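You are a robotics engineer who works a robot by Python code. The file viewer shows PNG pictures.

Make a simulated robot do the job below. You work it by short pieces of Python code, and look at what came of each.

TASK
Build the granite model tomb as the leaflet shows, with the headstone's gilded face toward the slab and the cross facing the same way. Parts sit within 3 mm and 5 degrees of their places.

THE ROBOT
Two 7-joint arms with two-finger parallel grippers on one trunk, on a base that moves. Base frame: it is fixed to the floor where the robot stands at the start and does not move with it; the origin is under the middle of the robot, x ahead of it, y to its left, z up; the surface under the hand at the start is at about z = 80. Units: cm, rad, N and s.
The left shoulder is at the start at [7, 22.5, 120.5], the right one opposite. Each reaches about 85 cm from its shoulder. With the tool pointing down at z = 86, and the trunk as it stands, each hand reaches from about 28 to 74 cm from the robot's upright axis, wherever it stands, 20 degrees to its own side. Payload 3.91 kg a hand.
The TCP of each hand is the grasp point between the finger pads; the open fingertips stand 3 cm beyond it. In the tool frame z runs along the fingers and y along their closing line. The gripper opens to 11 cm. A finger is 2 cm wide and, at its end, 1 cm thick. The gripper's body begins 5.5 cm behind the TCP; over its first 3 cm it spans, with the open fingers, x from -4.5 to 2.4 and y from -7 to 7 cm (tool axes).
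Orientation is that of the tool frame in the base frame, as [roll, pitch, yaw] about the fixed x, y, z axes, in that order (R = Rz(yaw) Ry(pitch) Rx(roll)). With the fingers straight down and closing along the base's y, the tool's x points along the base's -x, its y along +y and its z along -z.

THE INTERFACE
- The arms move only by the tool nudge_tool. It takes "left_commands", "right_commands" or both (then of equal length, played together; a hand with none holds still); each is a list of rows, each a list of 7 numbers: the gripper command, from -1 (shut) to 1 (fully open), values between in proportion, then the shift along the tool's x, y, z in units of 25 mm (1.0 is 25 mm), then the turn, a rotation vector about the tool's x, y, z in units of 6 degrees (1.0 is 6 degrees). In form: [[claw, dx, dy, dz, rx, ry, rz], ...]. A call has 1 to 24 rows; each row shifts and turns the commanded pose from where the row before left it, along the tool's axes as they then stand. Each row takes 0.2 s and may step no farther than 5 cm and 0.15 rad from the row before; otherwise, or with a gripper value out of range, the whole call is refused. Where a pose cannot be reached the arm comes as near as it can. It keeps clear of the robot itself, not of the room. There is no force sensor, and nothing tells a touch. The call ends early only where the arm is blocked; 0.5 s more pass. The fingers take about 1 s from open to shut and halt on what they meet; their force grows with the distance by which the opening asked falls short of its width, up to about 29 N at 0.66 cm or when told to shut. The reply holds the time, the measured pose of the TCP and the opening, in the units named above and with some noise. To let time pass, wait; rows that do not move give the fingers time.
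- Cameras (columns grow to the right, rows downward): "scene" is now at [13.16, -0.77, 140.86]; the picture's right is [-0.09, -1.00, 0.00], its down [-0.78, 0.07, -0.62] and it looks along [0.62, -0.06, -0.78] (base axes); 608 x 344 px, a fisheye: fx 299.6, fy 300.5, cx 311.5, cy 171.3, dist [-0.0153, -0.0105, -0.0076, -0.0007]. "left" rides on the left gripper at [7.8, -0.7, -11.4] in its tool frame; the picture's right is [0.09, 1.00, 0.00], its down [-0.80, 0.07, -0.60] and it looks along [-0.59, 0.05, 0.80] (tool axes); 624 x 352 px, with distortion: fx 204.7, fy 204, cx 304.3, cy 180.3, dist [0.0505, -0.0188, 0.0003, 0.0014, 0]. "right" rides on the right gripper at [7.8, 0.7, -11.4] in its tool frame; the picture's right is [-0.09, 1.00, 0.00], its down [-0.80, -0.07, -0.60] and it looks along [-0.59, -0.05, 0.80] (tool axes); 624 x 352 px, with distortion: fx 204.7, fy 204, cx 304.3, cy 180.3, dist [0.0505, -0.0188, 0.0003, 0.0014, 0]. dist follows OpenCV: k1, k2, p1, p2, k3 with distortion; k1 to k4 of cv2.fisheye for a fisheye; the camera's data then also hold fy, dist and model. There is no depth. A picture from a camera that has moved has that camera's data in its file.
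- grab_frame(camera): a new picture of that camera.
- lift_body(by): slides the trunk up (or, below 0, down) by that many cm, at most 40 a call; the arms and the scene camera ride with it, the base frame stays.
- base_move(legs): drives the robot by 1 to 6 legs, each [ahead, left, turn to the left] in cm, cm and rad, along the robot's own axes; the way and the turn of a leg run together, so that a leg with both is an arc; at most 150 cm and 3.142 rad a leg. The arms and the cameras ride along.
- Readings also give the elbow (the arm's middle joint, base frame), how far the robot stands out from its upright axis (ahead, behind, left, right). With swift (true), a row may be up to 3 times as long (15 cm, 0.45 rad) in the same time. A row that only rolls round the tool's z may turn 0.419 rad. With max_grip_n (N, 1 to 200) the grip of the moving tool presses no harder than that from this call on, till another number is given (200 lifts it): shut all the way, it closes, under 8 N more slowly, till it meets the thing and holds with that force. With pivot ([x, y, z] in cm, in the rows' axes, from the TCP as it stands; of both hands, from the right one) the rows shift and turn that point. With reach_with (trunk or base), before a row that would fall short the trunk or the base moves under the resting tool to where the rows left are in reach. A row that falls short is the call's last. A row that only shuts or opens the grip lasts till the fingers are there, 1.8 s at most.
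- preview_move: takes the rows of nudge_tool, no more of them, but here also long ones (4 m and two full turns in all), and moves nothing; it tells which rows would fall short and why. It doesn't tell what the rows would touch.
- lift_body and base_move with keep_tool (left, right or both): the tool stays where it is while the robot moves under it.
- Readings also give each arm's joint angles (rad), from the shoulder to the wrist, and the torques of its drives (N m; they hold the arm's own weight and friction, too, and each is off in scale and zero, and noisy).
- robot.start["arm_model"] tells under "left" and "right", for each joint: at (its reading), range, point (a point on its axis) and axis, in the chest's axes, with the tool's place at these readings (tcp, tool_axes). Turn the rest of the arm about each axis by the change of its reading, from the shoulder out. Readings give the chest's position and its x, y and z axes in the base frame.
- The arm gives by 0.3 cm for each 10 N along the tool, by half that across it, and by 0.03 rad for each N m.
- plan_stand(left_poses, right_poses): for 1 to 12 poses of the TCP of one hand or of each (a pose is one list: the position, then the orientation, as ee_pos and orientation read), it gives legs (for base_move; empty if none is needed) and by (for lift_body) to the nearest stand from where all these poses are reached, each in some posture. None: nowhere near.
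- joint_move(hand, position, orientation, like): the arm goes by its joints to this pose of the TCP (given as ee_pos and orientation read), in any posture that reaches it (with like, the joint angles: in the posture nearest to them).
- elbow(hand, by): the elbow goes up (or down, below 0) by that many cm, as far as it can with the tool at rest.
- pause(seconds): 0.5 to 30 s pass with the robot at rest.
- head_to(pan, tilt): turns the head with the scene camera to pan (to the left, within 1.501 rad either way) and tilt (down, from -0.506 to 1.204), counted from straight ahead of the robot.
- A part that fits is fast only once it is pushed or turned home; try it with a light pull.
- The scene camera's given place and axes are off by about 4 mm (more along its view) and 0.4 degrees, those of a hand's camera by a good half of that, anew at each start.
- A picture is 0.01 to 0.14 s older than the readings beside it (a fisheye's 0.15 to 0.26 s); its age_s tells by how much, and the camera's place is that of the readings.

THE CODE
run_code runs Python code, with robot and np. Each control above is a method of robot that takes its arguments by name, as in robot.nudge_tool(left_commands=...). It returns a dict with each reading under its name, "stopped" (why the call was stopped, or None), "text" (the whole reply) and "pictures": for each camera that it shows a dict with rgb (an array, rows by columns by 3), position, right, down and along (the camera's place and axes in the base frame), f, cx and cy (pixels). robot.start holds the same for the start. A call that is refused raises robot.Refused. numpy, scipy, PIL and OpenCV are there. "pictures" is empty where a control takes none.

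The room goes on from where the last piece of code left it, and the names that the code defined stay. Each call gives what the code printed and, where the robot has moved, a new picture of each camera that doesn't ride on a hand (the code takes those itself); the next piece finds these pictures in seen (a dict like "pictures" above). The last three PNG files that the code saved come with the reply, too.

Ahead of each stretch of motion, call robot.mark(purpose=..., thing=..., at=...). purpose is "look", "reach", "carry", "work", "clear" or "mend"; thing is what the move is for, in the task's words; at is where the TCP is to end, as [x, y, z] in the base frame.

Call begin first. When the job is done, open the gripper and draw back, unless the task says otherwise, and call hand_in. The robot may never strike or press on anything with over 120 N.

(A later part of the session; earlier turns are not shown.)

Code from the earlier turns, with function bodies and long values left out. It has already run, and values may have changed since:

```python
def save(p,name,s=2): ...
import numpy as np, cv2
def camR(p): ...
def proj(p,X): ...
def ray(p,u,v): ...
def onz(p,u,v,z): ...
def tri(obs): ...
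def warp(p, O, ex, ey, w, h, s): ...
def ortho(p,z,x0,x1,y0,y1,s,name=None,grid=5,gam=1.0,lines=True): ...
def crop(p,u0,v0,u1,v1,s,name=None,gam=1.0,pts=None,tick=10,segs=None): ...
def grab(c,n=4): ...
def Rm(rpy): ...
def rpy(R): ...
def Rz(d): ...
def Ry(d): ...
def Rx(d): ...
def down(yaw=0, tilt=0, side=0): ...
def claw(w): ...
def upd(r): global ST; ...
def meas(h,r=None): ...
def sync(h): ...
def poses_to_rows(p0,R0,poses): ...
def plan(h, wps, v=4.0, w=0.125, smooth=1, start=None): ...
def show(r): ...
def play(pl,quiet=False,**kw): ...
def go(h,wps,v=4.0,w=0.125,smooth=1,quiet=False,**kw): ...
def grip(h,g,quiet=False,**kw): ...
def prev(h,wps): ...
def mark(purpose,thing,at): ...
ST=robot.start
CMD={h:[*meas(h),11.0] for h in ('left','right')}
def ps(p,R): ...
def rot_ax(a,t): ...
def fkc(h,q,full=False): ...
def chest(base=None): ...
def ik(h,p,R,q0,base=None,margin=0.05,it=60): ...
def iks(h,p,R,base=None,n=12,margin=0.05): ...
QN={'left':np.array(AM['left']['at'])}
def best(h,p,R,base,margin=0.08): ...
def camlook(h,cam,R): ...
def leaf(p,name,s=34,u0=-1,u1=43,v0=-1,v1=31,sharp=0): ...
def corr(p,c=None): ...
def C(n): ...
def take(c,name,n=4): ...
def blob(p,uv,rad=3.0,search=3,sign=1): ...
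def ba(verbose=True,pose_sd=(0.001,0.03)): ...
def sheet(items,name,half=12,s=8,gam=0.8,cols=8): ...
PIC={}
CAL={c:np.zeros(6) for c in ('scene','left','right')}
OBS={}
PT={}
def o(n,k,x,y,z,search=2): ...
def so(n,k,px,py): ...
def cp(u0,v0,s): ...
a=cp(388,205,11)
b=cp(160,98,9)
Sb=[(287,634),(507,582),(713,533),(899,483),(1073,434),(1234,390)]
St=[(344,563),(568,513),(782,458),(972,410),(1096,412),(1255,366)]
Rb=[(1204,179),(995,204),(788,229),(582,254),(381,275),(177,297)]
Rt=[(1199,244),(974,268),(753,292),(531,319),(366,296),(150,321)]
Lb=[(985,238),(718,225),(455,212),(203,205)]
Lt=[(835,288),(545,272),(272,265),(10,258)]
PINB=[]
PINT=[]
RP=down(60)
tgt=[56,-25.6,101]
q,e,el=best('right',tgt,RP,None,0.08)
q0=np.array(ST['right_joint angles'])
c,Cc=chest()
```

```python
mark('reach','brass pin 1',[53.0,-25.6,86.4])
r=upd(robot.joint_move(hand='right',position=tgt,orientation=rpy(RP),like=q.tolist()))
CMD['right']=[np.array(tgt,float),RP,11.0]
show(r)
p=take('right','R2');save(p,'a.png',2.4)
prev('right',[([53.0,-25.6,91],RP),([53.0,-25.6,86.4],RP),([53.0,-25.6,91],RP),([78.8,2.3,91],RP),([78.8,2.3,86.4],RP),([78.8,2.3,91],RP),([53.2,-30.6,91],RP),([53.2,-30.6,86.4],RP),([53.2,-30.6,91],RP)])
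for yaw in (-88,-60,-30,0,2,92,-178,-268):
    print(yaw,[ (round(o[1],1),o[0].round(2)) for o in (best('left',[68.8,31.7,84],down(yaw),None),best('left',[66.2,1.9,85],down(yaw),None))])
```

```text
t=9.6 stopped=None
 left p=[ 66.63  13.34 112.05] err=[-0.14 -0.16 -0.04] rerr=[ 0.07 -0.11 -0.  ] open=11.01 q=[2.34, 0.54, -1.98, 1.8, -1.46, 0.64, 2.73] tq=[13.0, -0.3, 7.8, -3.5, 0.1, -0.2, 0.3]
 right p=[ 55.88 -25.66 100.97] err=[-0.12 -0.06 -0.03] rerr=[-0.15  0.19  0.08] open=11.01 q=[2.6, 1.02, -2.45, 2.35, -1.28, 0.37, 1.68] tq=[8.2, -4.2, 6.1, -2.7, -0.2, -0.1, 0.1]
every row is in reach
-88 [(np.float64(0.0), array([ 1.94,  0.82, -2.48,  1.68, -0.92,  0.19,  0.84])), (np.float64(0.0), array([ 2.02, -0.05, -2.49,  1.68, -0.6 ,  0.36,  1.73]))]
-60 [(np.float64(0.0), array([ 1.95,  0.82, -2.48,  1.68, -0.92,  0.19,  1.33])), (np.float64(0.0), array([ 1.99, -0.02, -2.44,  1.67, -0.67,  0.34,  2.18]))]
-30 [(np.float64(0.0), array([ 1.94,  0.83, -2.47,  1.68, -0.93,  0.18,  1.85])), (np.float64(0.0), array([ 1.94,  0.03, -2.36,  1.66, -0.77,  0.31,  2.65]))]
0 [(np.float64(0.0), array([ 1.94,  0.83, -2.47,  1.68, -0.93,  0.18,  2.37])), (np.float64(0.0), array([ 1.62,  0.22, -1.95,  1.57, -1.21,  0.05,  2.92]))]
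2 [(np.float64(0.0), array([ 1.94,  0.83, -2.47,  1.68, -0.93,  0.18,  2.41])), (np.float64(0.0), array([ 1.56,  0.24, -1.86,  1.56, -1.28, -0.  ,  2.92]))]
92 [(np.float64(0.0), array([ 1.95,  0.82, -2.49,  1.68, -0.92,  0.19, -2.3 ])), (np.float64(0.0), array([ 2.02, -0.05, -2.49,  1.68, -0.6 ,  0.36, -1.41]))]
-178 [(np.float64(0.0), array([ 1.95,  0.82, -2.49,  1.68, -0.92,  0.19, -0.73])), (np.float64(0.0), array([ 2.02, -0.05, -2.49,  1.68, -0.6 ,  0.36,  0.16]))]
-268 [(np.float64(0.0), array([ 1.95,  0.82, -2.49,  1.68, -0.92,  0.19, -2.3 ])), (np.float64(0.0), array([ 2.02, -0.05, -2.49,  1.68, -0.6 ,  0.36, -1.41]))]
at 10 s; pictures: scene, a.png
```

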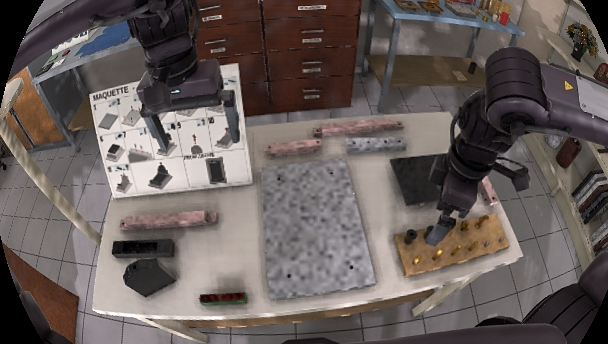

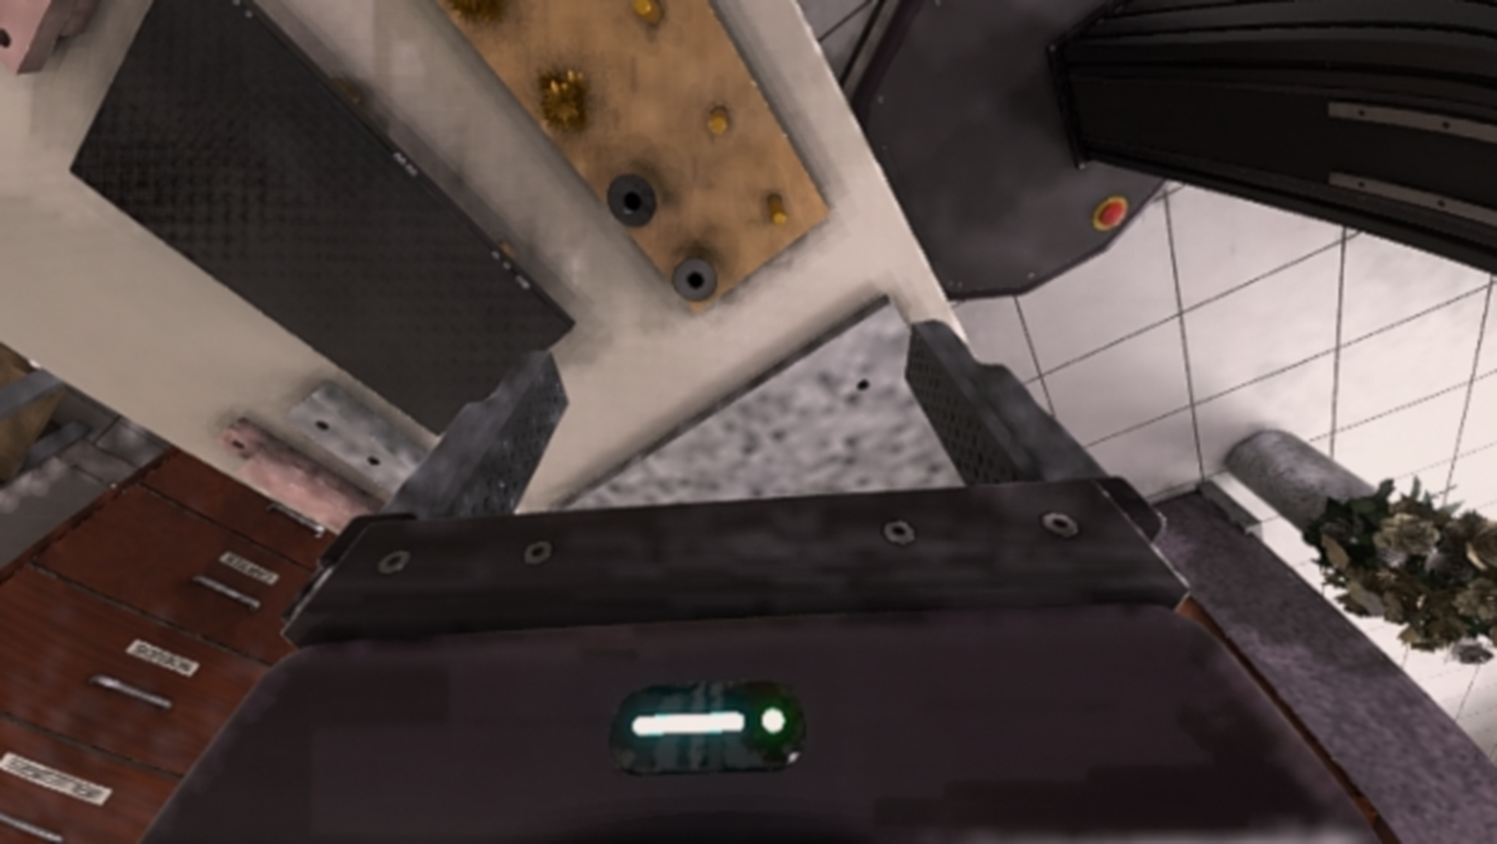

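```python
mark('reach','brass pin 1 (right), long kerb (left)',[53.0,-25.6,90.0])
RLK=down(-88.4)
r=play({'right':plan('right',[([53.0,-25.6,94],RP,2.6),([53.03,-25.6,90],RP,2.6)],v=2.0),'left':plan('left',[([68.8,36,103],RLK,6.0)])})
p=take('right','R3');save(p,'a.png',2.4)
p=take('left','L2');save(p,'b.png',2.4)
take('scene','S2')
ortho(C('R2'),30,-15,60,-45,45,10,'c.png',grid=10)
```

```text
t=13.5 stopped=None
 left p=[ 68.63  35.89 102.97] err=[-0.17 -0.11 -0.03] rerr=[ 0.06 -0.03  0.02] open=5.93 q=[2.48, 0.92, -2.53, 1.75, -1.3, 0.46, 0.67] tq=[12.5, -6.2, 8.1, -2.2, 0.0, -0.3, 0.3]
 right p=[ 52.93 -25.52  89.96] err=[-0.1   0.08 -0.04] rerr=[-0.05  0.14  0.08] open=2.62 q=[2.06, 1.17, -2.29, 2.37, -1.26, -0.05, 1.65] tq=[8.2, -2.0, 6.4, 0.0, -0.2, -0.1, 0.1]
at 14 s; pictures: scene, a.png, b.png, c.png
```

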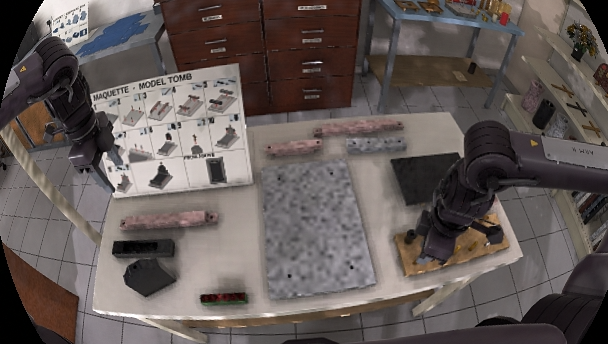

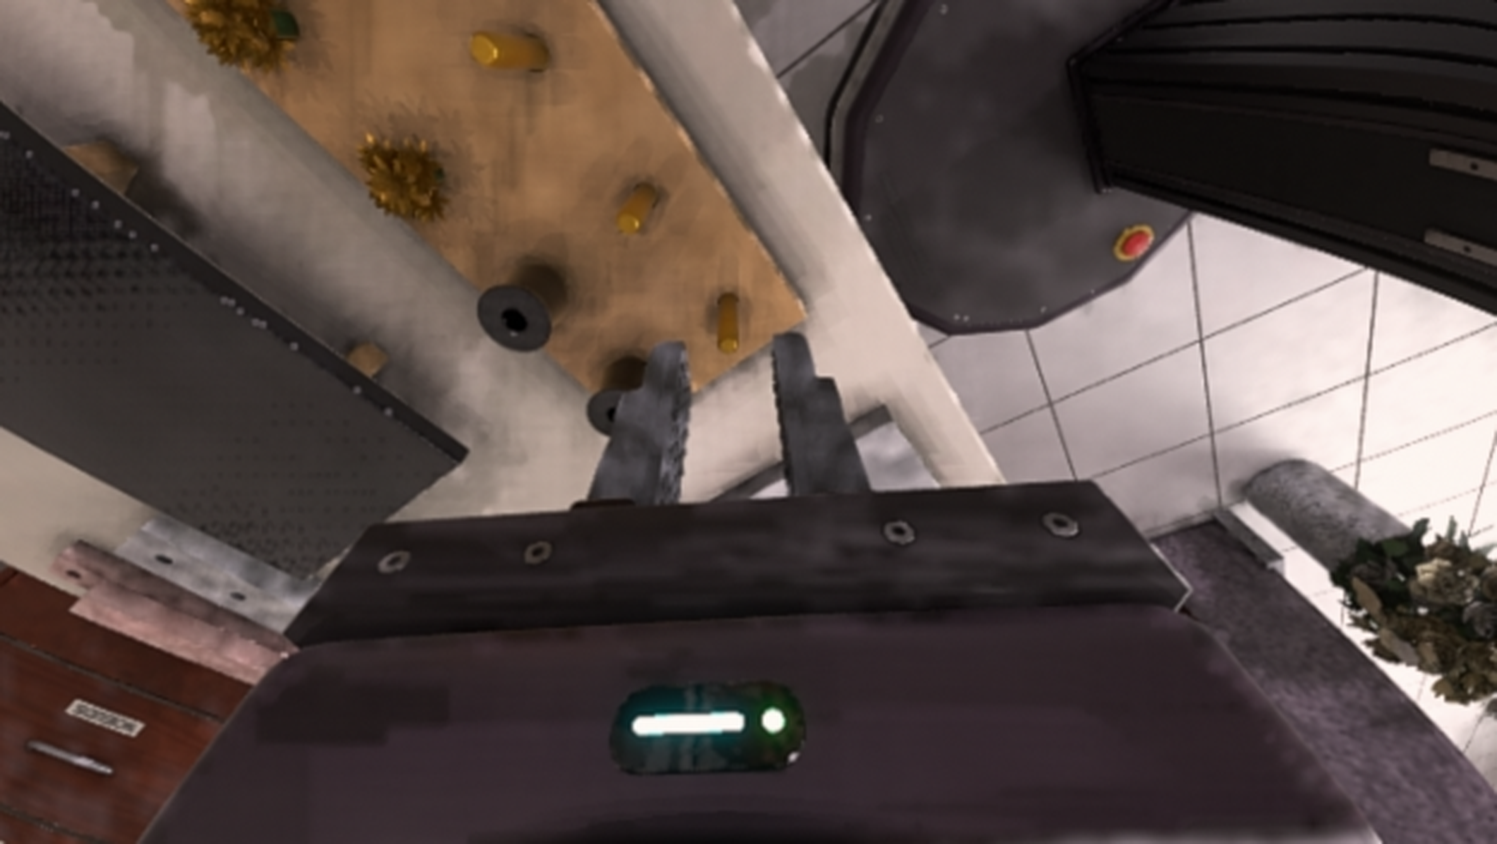

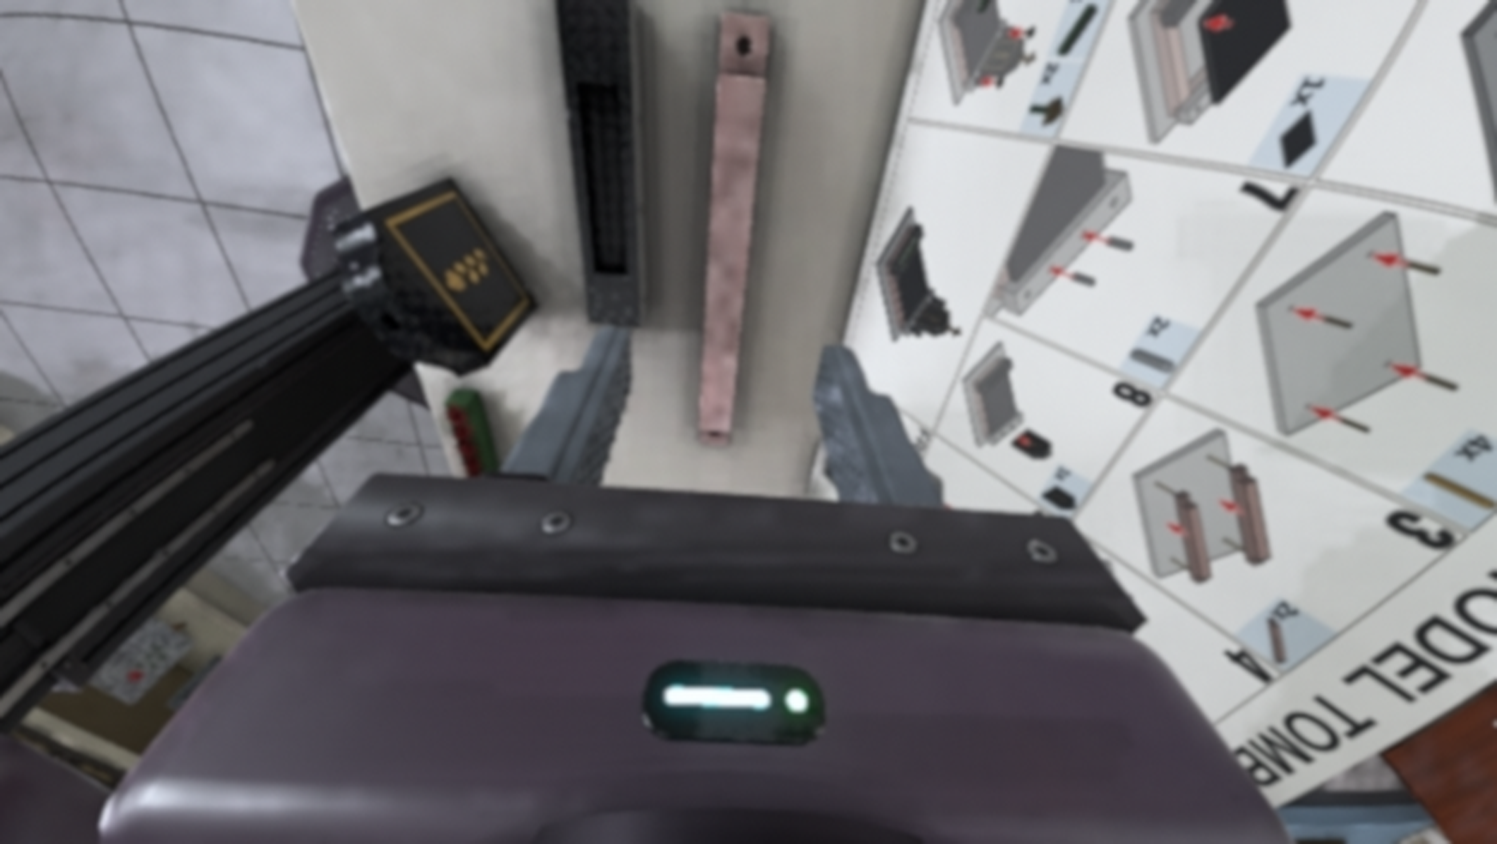

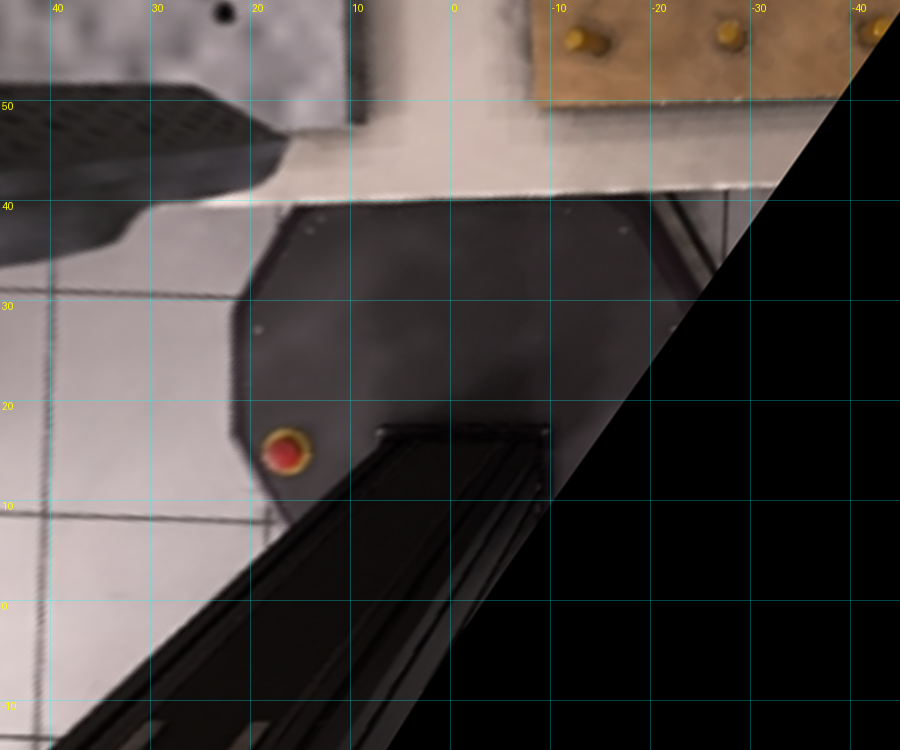

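```python
leaf(C('L2'),'a.png',s=50,u0=0,u1=28,v0=0,v1=27)
crop(C('R3'),180,0,350,180,7,'b.png',gam=0.8,pts=PINB[:3]+PINT[:3]+[PT['V1'],PT['V2']])
crop(C('R2'),220,0,380,175,7,'c.png',gam=0.8,pts=PINB[:3]+PINT[:3]+[PT['V1'],PT['V2'],PT['H2']])
```

```text
at 14 s; pictures: a.png, b.png, c.png
```

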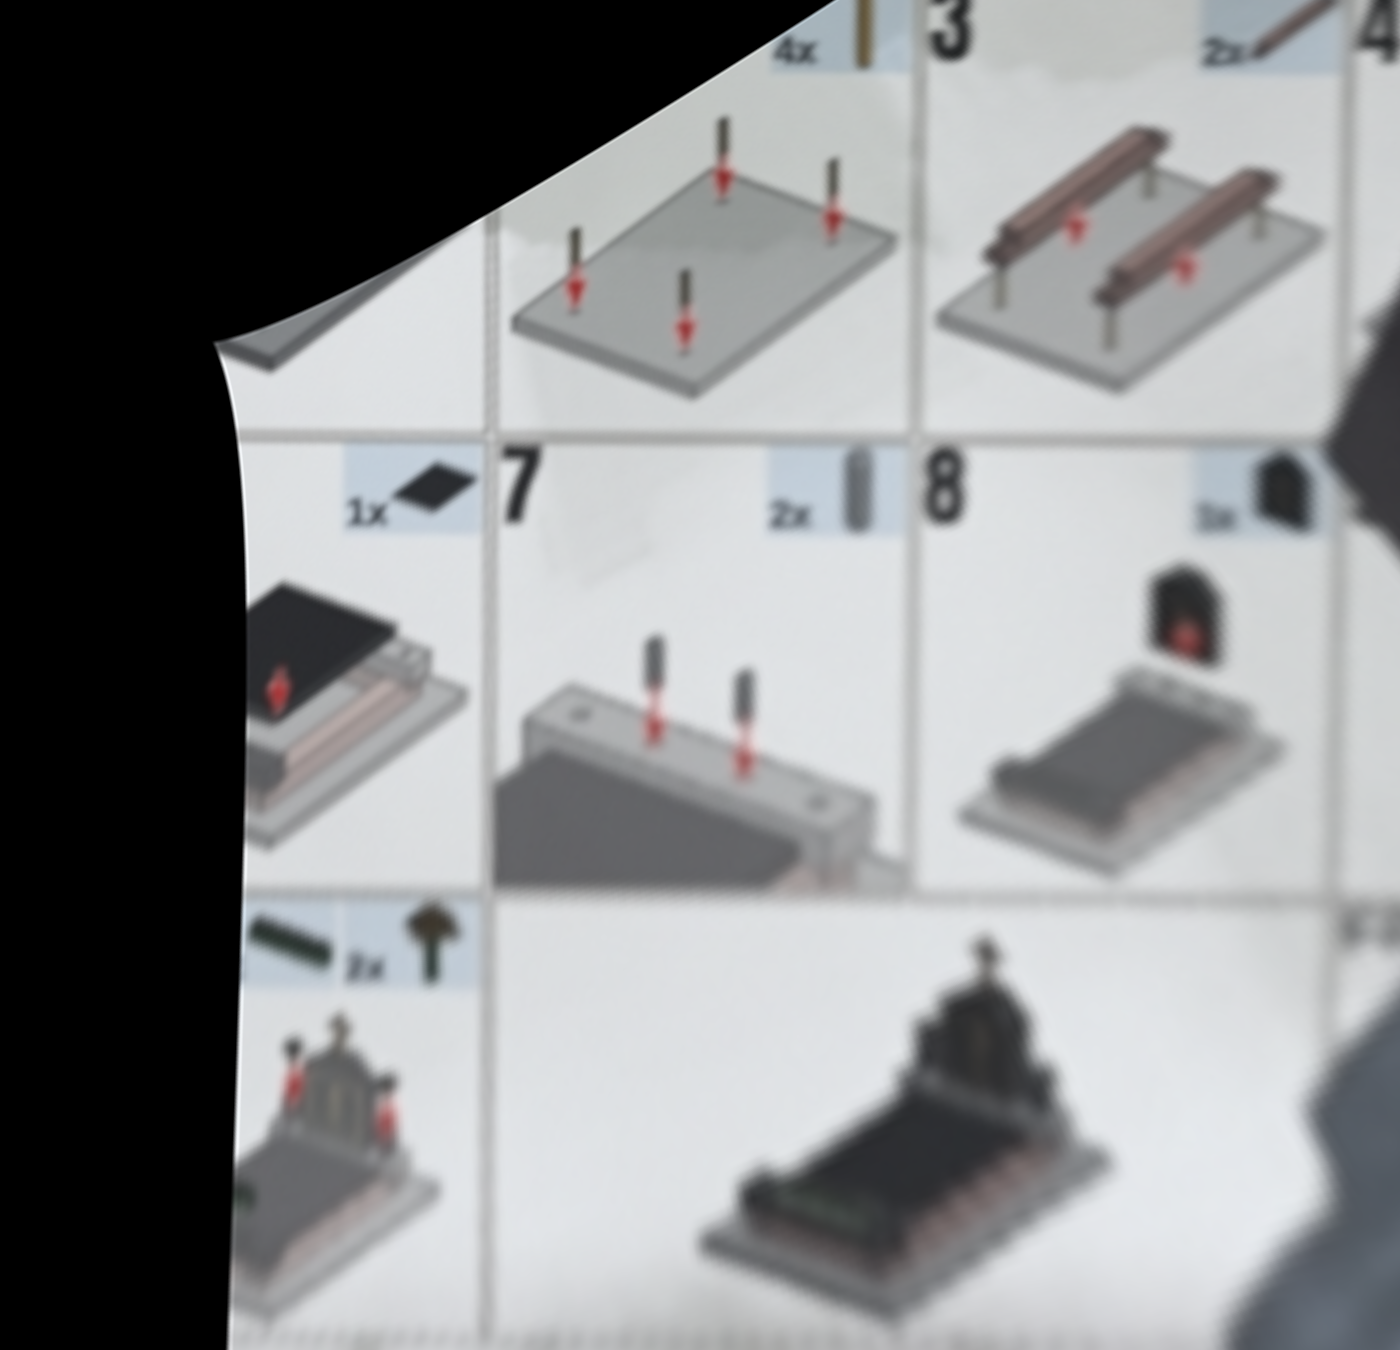

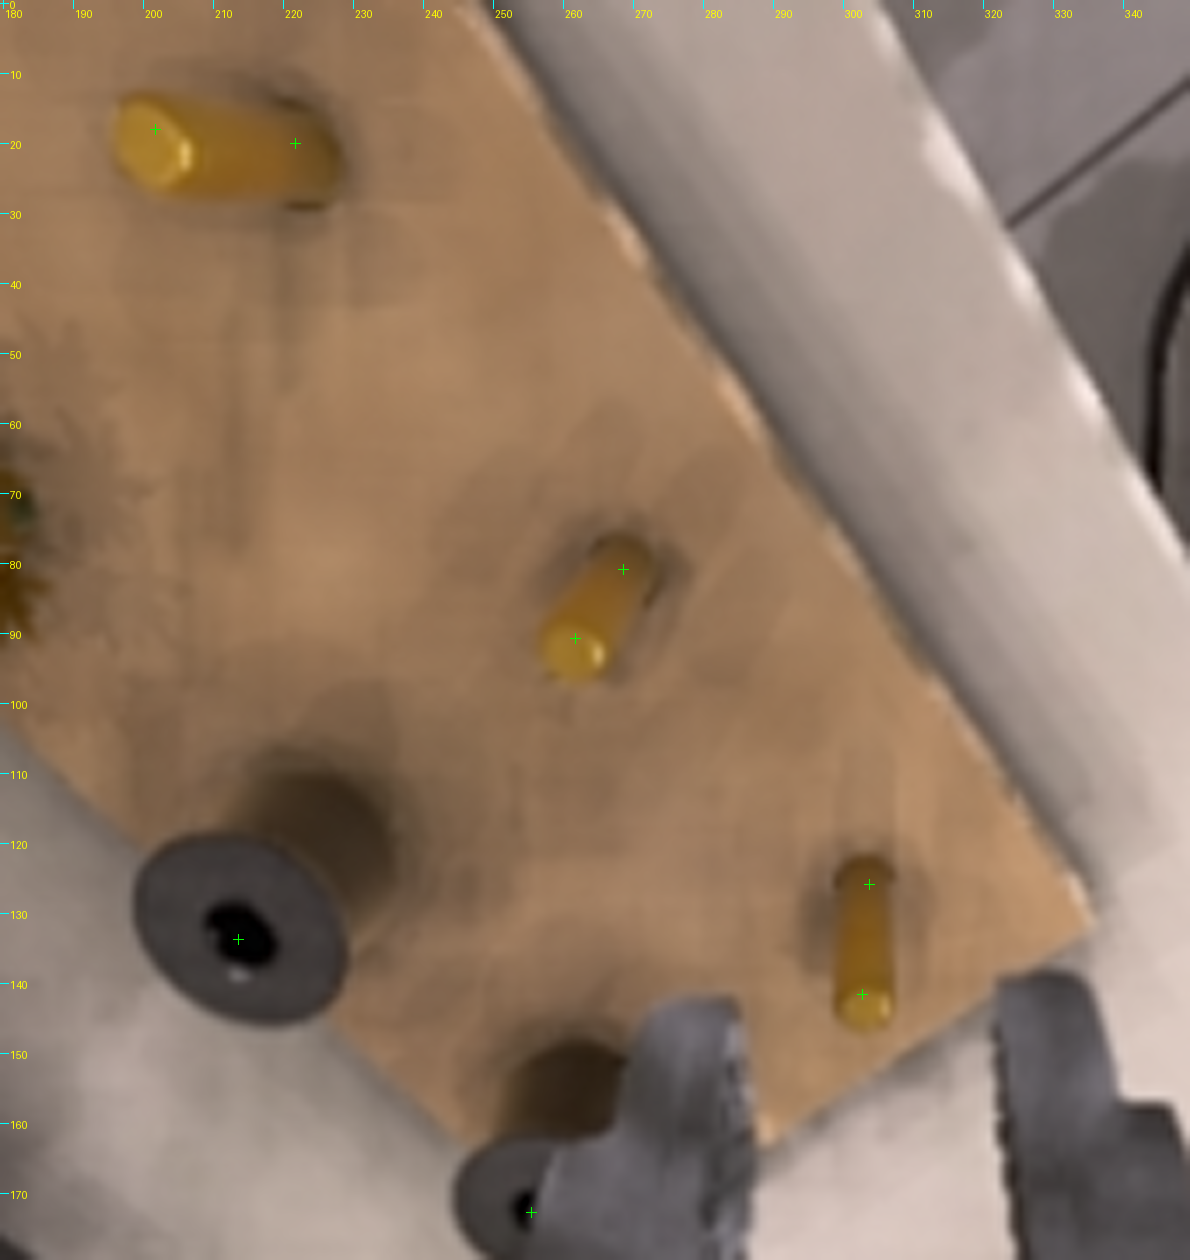

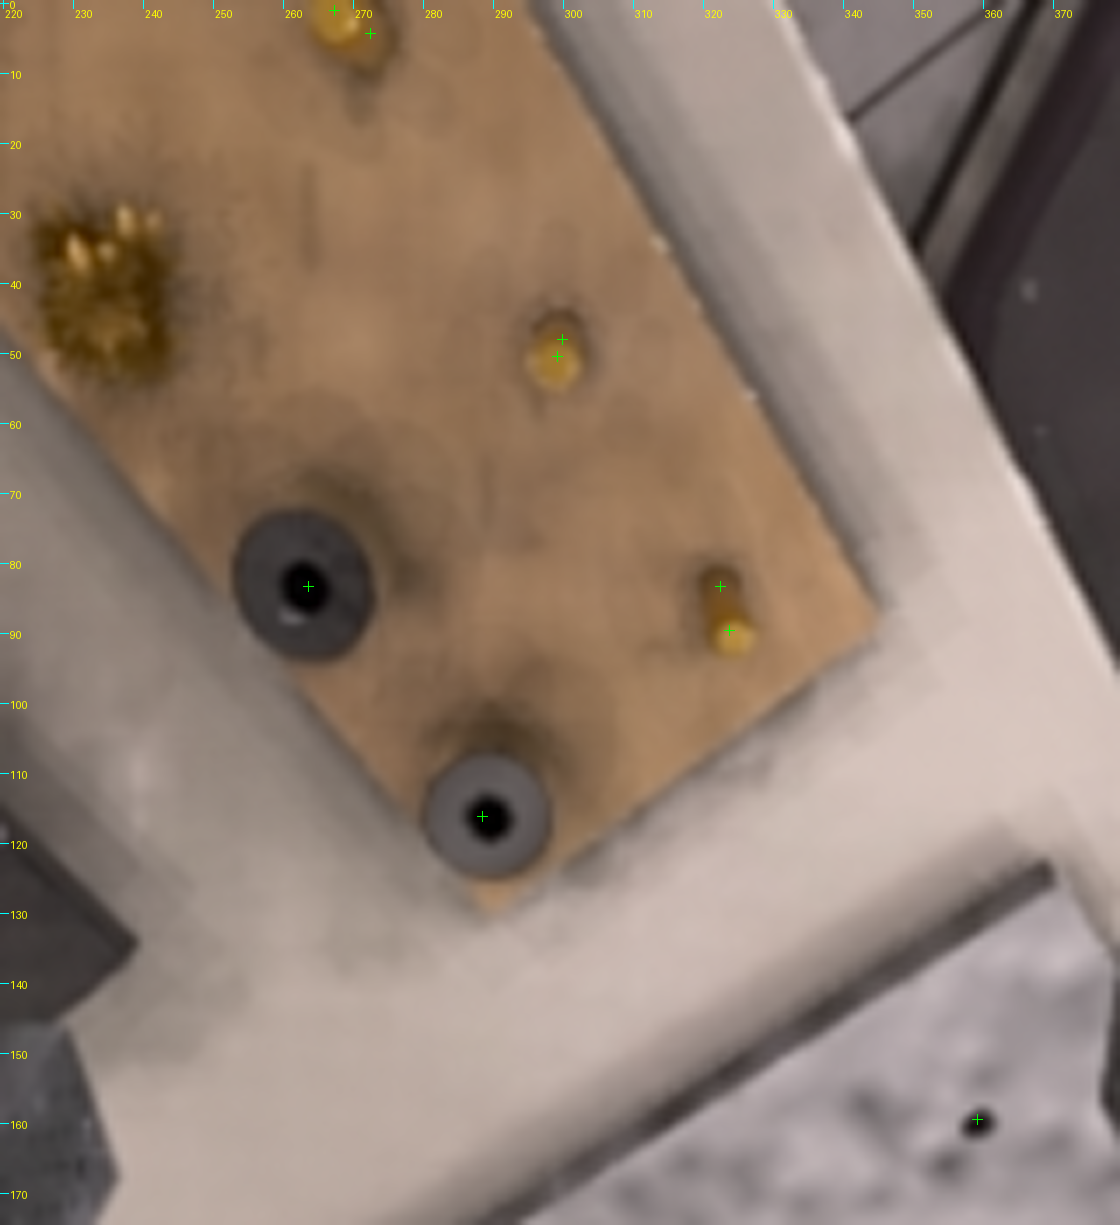

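```python
lib5=r'''
from scipy.ndimage import map_coordinates
from scipy.optimize import minimize
def chan(p,mode):
    a=p['rgb'].astype(np.float32)
    if mode=='gray': return a.mean(2)
    if mode=='yel': return (a[...,0]+a[...,1])/2-a[...,2]
    if mode=='sat': return 100*((a[...,0]+a[...,1])/2-a[...,2])/(a.mean(2)+10)
    if mode=='pink': return 200*(a[...,0]-a[...,1])/(a.mean(2)+10)
def samp(g,uv): return map_coordinates(g,[uv[...,1],uv[...,0]],order=3,mode='nearest')
def ring(p,X,r0,sign=1,mode='gray',search=0.25,fixr=False,dr=0.08,N=None):
    # sign=1: dark inside
    X=np.array(X,float);uv0=proj(p,X)
    if not(4<uv0[0]<p['rgb'].shape[1]-4 and 4<uv0[1]<p['rgb'].shape[0]-4): return None
    s=40;H=r0*1.6+search+0.3;n=int(H*s)
    gx=np.arange(-n,n+1)/s;G=np.stack(np.meshgrid(gx,gx,indexing='ij'),-1)
    B=np.eye(3)[:2] if N is None else N
    uv=proj(p,X+G@B).astype(np.float32);a=cv2.remap(chan(p,mode),uv[...,0],uv[...,1],cv2.INTER_CUBIC,borderMode=cv2.BORDER_REPLICATE)
    a=cv2.GaussianBlur(a,(0,0),1.0)
    th=np.linspace(0,2*np.pi,48,endpoint=False);E=np.stack([np.cos(th),np.sin(th)],1)
    def sc(x):
        r=r0 if fixr else np.clip(x[2],r0*.6,r0*1.4)
        f=lambda rr:map_coordinates(a,((x[:2]+rr*E)*s+n).T,order=1,mode='nearest')
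        d=sign*(f(r+dr)-f(r-dr));return -np.mean(np.sign(d)*np.sqrt(abs(d)+1)-np.sign(d))
    g=np.arange(-search,search+1e-6,0.05);x0=min((np.array([i,j,r0]) for i in g for j in g),key=sc)
    o=minimize(sc,x0,method='Nelder-Mead',options=dict(xatol=1e-3,fatol=1e-4,initial_simplex=np.vstack([x0,x0+0.04*np.eye(3)])))
    Y=X+o.x[:2]@B;return proj(p,Y),Y,(r0 if fixr else o.x[2]),-o.fun
def addring(n,k,r0,**kw):
    o=ring(C(n),PT[k],r0,**kw)
    if o is None: print(n,k,'out');return
    OBS[(n,k)]=o[0];print(n,k,'d',(o[1]-PT[k]).round(2),'r %.2f q %.1f'%(o[2],o[3]));return (n,k,o[0])
'''
open('lib5.py','w').write(lib5); exec(lib5)
it=[]
for n in ('R0','R1','R2'):
    for k in ('V1','V2'): it.append(addring(n,k,0.42))
it.append(addring('R3','V2',0.42))
it.append(addring('R2','H2',0.4));it.append(addring('R2','G4',0.4));it.append(addring('R2','G3',0.4));it.append(addring('R2','A2b',0.4))
it.append(addring('R3','G4',0.4));it.append(addring('R3','G3',0.4));it.append(addring('L2','A1a',0.4));it.append(addring('L2','HS',0.4,search=0.6))
for i in range(3): PT['P%d'%(i+1)]=PINT[i]+[0,0,0.25]
a=cp(180,0,7);b=cp(220,0,7)
for k,uv in [('P1',a(863,1008)),('P2',a(573,652)),('P3',a(150,143))]: OBS[('R3',k)]=np.array(uv);it.append(('R3',k,uv))
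for k,uv in [('P1',b(733,637)),('P2',b(553,364))]: OBS[('R2',k)]=np.array(uv);it.append(('R2',k,uv))
sheet([i for i in it if i],'a.png',half=12,s=7,cols=8)
ba()
```

```text
R0 V1 d [-0.12  0.07  0.  ] r 0.35 q 3.0
R0 V2 d [-0.04 -0.02  0.  ] r 0.35 q 3.0
R1 V1 d [-0.06  0.05  0.  ] r 0.40 q 4.0
R1 V2 d [0.13 0.01 0.  ] r 0.42 q 4.3
R2 V1 d [-0.08  0.1   0.  ] r 0.43 q 5.4
R2 V2 d [ 0.06 -0.02  0.  ] r 0.41 q 4.4
R3 V2 d [-0.06 -0.02  0.  ] r 0.40 q 4.8
R2 H2 d [0.05 0.12 0.  ] r 0.39 q 6.4
R2 G4 d [0.19 0.06 0.  ] r 0.38 q 5.2
R2 G3 d [0.3  0.11 0.  ] r 0.39 q 5.5
R2 A2b d [0.42 0.24 0.  ] r 0.38 q 4.3
R3 G4 d [0.09 0.09 0.  ] r 0.39 q 5.4
R3 G3 d [0.39 0.19 0.  ] r 0.39 q 4.9
L2 A1a d [0.05 0.27 0.  ] r 0.36 q 5.4
L2 HS d [0.44 0.08 0.  ] r 0.14 q 1.6
scene [-0.33  0.35  0.32] [ 0.32 -0.13 -0.69] +- [0.13 0.13 0.12] [0.17 0.18 0.16]
left [-0.05  0.03  0.45] [-0.03 -0.11 -0.08] +- [0.14 0.12 0.11] [0.1  0.13 0.15]
right [ 0.02 -0.05 -0.01] [-0.01  0.03  0.18] +- [0.12 0.1  0.1 ] [0.08 0.11 0.15]
H1 [53.59  1.48 81.8 ] [0.08 0.07 0.2 ]
H2 [ 54.14 -11.67  81.69] [0.07 0.07 0.18]
H3 [78.75  2.3  81.9 ] [0.11 0.06 0.2 ]
H4 [ 79.24 -10.85  81.69] [0.11 0.07 0.2 ]
G1 [ 88.5  -18.47  82.35] [0.15 0.09 0.22]
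G2 [ 88.42 -22.61  82.25] [0.23 0.1  0.3 ]
G4 [ 88.13 -31.64  82.3 ] [0.14 0.08 0.21]
B1a [88.65  4.55 82.99] [0.25 0.07 0.31]
B1b [89.27 -8.55 82.79] [0.2  0.08 0.26]
A1a [68.57 44.65 81.24] [0.08 0.09 0.23]
A1b [69.15 19.01 81.77] [0.1  0.07 0.21]
B2a [ 65.59 -53.35  82.63] [0.11 0.18 0.28]
B2b [ 78.79 -53.21  82.73] [0.2  0.25 0.35]
V1 [ 58.49 -25.4   85.18] [0.06 0.06 0.18]
V2 [ 58.64 -30.39  85.23] [0.06 0.06 0.18]
HS [53.76 32.9  89.5 ] [0.08 0.07 0.18]
G3 [ 88.25 -27.57  82.31] [0.14 0.08 0.22]
A2a [95.14 -9.21 81.45] [0.28 0.09 0.33]
A2b [ 95.99 -34.27  81.55] [0.24 0.1  0.28]
P1 [ 53.   -25.66  85.8 ] [0.07 0.09 0.25]
P2 [ 53.22 -30.55  85.54] [0.07 0.07 0.27]
L0 rms 0.18 [ 0.   -0.02  0.01] [-0.01 -0.    0.02] []
L1 rms 0.19 [-0.    0.05 -0.02] [ 0.02  0.   -0.02] []
L2 rms 0.32 [-0.   -0.03  0.04] [-0.   -0.   -0.01] []
R0 rms 0.14 [-0.02 -0.03  0.01] [-0.    0.01  0.01] []
R1 rms 0.12 [ 0.    0.01 -0.02] [-0.    0.   -0.01] []
R2 rms 0.13 [0.03 0.03 0.01] [ 0.   -0.01  0.02] []
R3 rms 0.09 [-0.   -0.02  0.01] [ 0.    0.   -0.01] []
S0 rms 0.18 [ 0.01 -0.01  0.02] [ 0.   -0.01  0.  ] []
S1 rms 0.22 [-0.03  0.02 -0.01] [-0.  0. -0.] []
at 14 s; pictures: a.png
```

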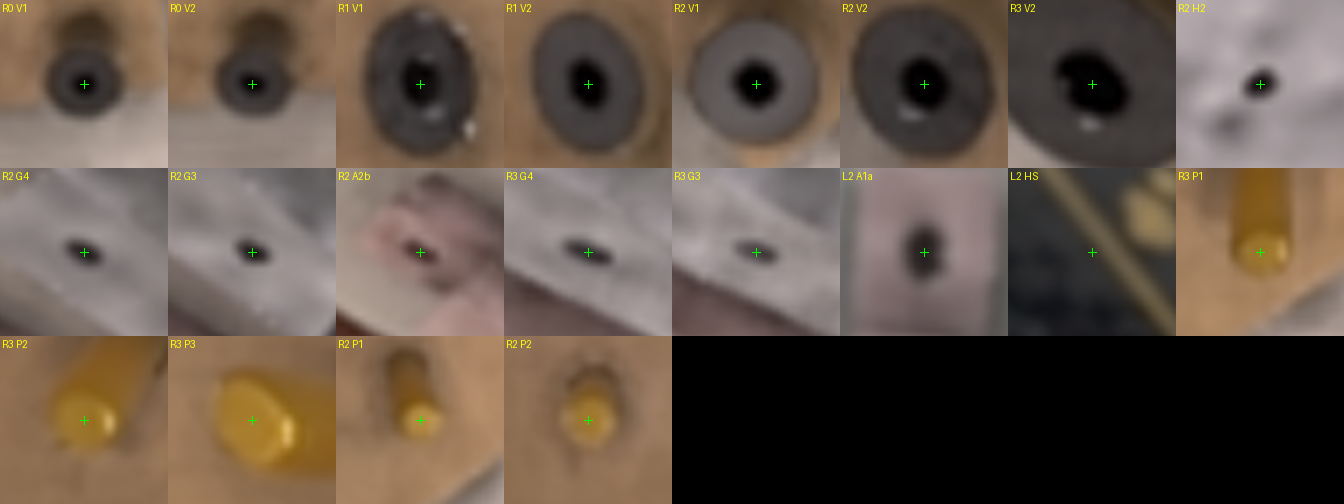

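```python
uv,q=blob(PIC['L2'],(390/2.4,322/2.4),rad=4,search=4);print(uv,q);OBS[('L2','HS')]=uv;PT['HS']=tri([(C(n),*OBS[(n,'HS')]) for n in ('L0','S1','L2')])[0]
ba(False);print(PT['HS'],{k:(np.degrees(v[:3]).round(2),v[3:].round(2)) for k,v in CAL.items()})
def toolpose(n):
    p=PIC[n];h=p['cam'];Rc=camR(p)
    Rt=Rc@MOUNT[h][1].T;return p['position']-Rt@MOUNT[h][0],Rt
MOUNT={}
for h,n in (('left','L2'),('right','R3')):
    p=PIC[n];MOUNT[h]=(p['tR'].T@(p['position']-p['tp']),p['tR'].T@camR(p));print(h,MOUNT[h][0].round(3),MOUNT[h][1].round(4))
p=PIC['R2'];print(p['tR'].T@(p['position']-p['tp']),(p['tR'].T@camR(p)).round(4))
def tool2w(n,X):
    t,R=toolpose(n);return t+np.array(X,float)@R.T
def fingers(n,w):
    S=[]
    for s in (-1,1):
        y=s*w/2
        S+=[([1,y,-4],[1,y,3]),([1,y,3],[-1,y,3]),([-1,y,3],[-1,y,-4]),([1,y,0],[-1,y,0])]
    return [(tool2w(n,a),tool2w(n,b)) for a,b in S]
crop(C('R3'),250,110,370,215,11,'a.png',gam=0.7,segs=fingers('R3',2.62),pts=[tool2w('R3',[0,0,3]),tool2w('R3',[0,0,4.4]),PT['P1']])
crop(C('R2'),180,120,430,225,6,'b.png',gam=0.7,segs=fingers('R2',11.0))
crop(C('L2'),210,120,400,225,7,'c.png',gam=0.7,segs=fingers('L2',5.93))
```

```text
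[161.32837868 133.00028477] 9.67800521850586
[52.6918485  31.93025719 91.58913926] {'scene': (array([-0.27,  0.37,  0.35]), array([ 0.15, -0.03, -0.8 ])), 'left': (array([ 0.05, -0.  ,  0.31]), array([ 0.22, -0.02,  0.01])), 'right': (array([ 0.01, -0.02,  0.01]), array([0.01, 0.05, 0.2 ]))}
left [  7.833  -0.633 -11.563] [[ 0.0884 -0.8008 -0.5923]
 [ 0.9961  0.0701  0.054 ]
 [-0.0017 -0.5948  0.8039]]
right [  7.758   0.689 -11.383] [[-8.820e-02 -8.019e-01 -5.909e-01]
 [ 9.961e-01 -7.050e-02 -5.300e-02]
 [ 8.000e-04 -5.932e-01  8.050e-01]]
[  7.73674695   0.69174856 -11.41805721] [[-8.790e-02 -8.010e-01 -5.922e-01]
 [ 9.961e-01 -7.050e-02 -5.260e-02]
 [ 4.000e-04 -5.945e-01  8.041e-01]]
at 14 s; pictures: a.png, b.png, c.png
```

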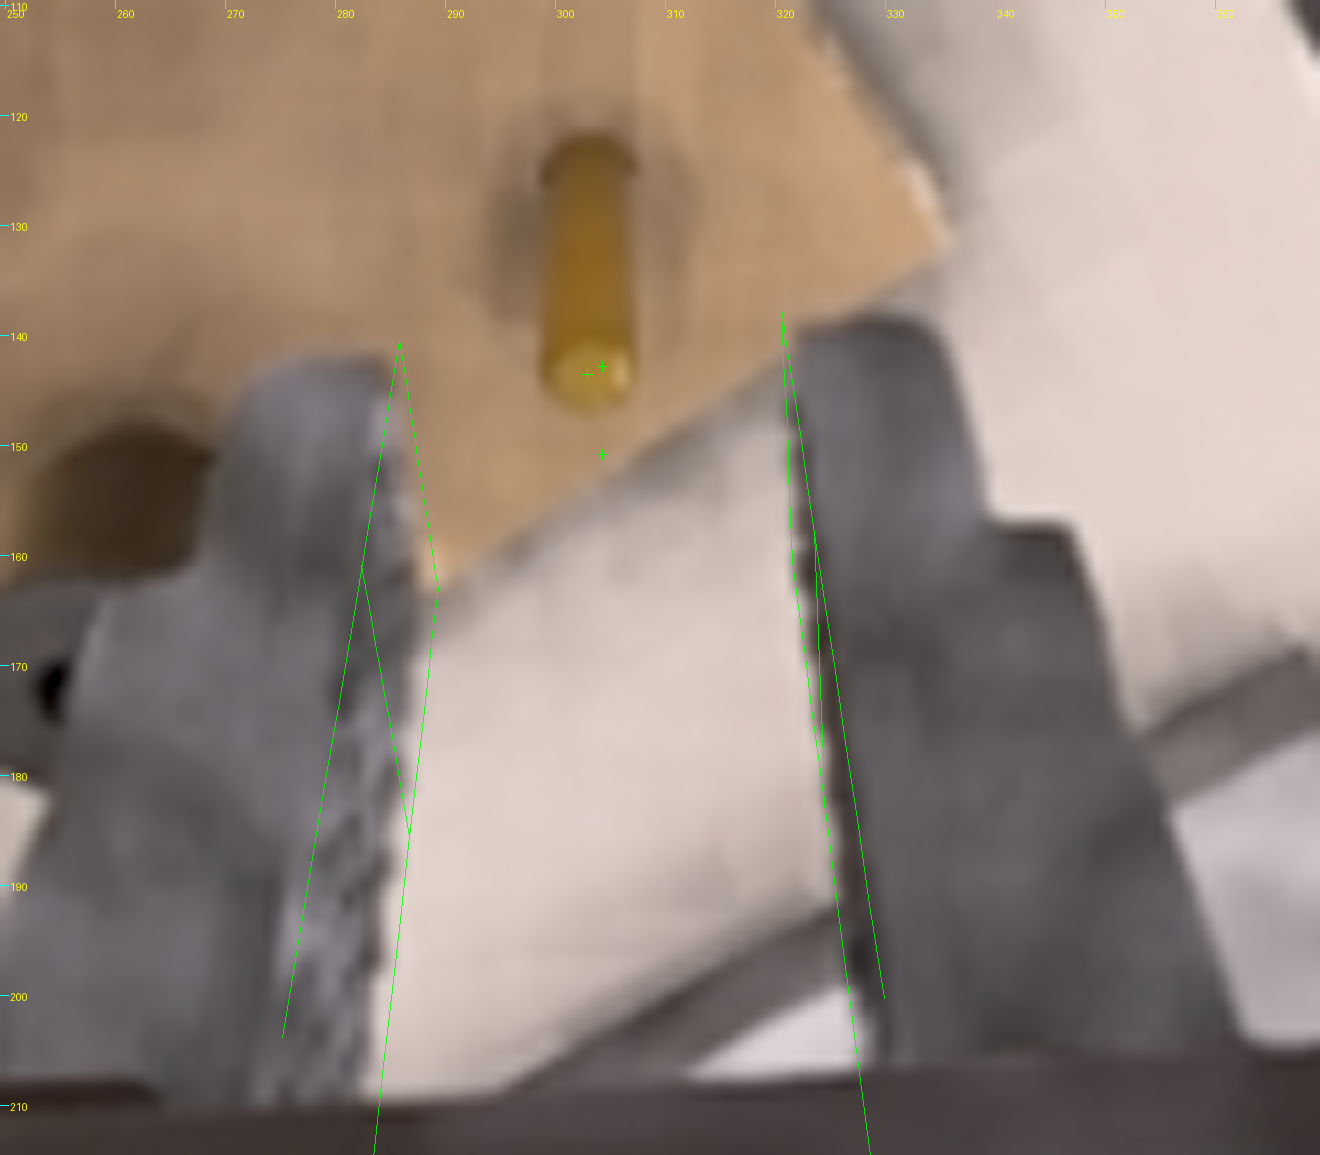

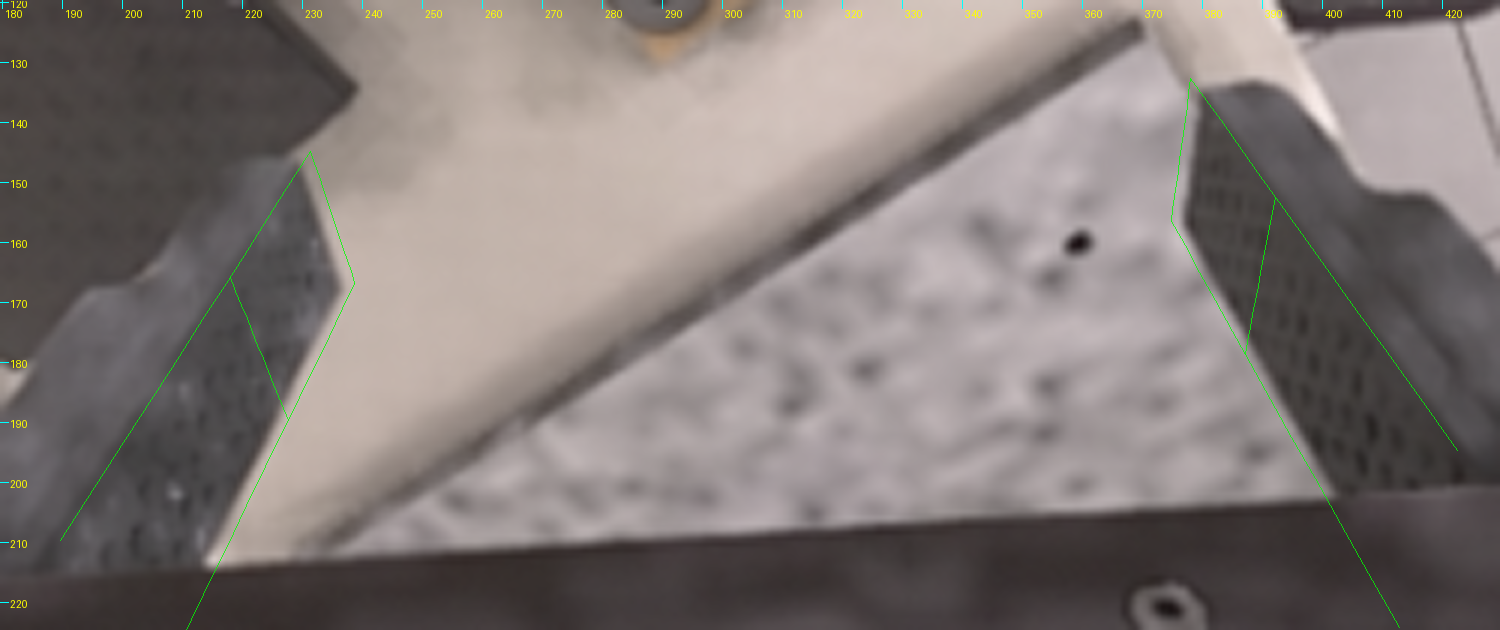

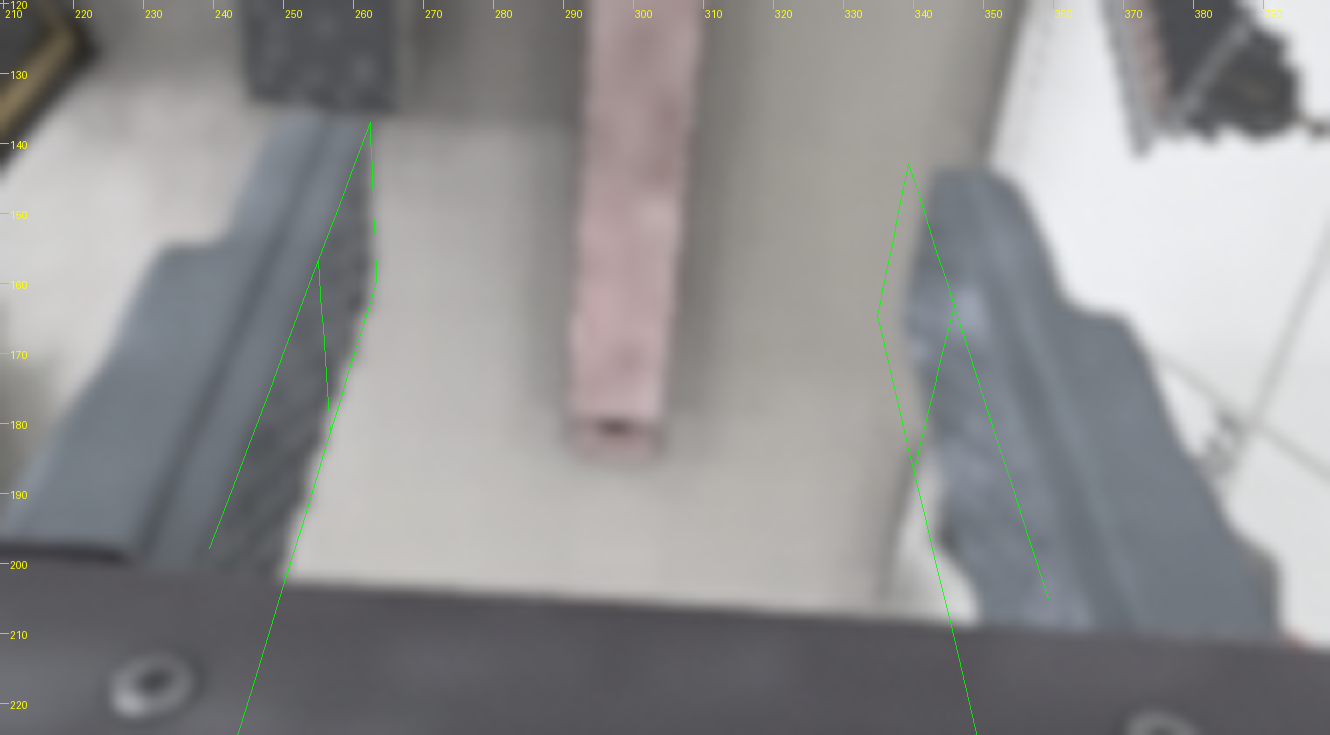

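```python
rs=[robot.grab_frame(camera='right') for i in range(12)]
print(rs[0].keys(),rs[0]['clock'] if 'clock' in rs[0] else None)
ps_=np.array([r['pictures']['right']['position'] for r in rs]);print(ps_.mean(0),ps_.std(0))
al=np.array([r['pictures']['right']['along'] for r in rs]);print(al.mean(0),al.std(0))
print(ps_[:4]);print(PIC['R3']['position'])
print(np.std([r['pictures']['right']['rgb'].astype(float) for r in rs],0).mean())
r=robot.preview_move(right_commands=[[0,0,0,0,0,0,0]]);print(r.keys())
```

```text
dict_keys(['stopped', 'text', 'taken', 'pictures']) None
[ 48.49 -31.89 101.36] [0.0000000e+00 1.0658141e-14 0.0000000e+00]
[ 0.3388  0.4849 -0.8063] [0.00000000e+00 5.55111512e-17 1.11022302e-16]
[[ 48.49 -31.89 101.36]
 [ 48.49 -31.89 101.36]
 [ 48.49 -31.89 101.36]
 [ 48.49 -31.89 101.36]]
[ 48.49 -31.89 101.36]
4.488641588274249
dict_keys(['stopped', 'text', 'every row is in reach', 'pictures'])
at 14 s; pictures: scene
```

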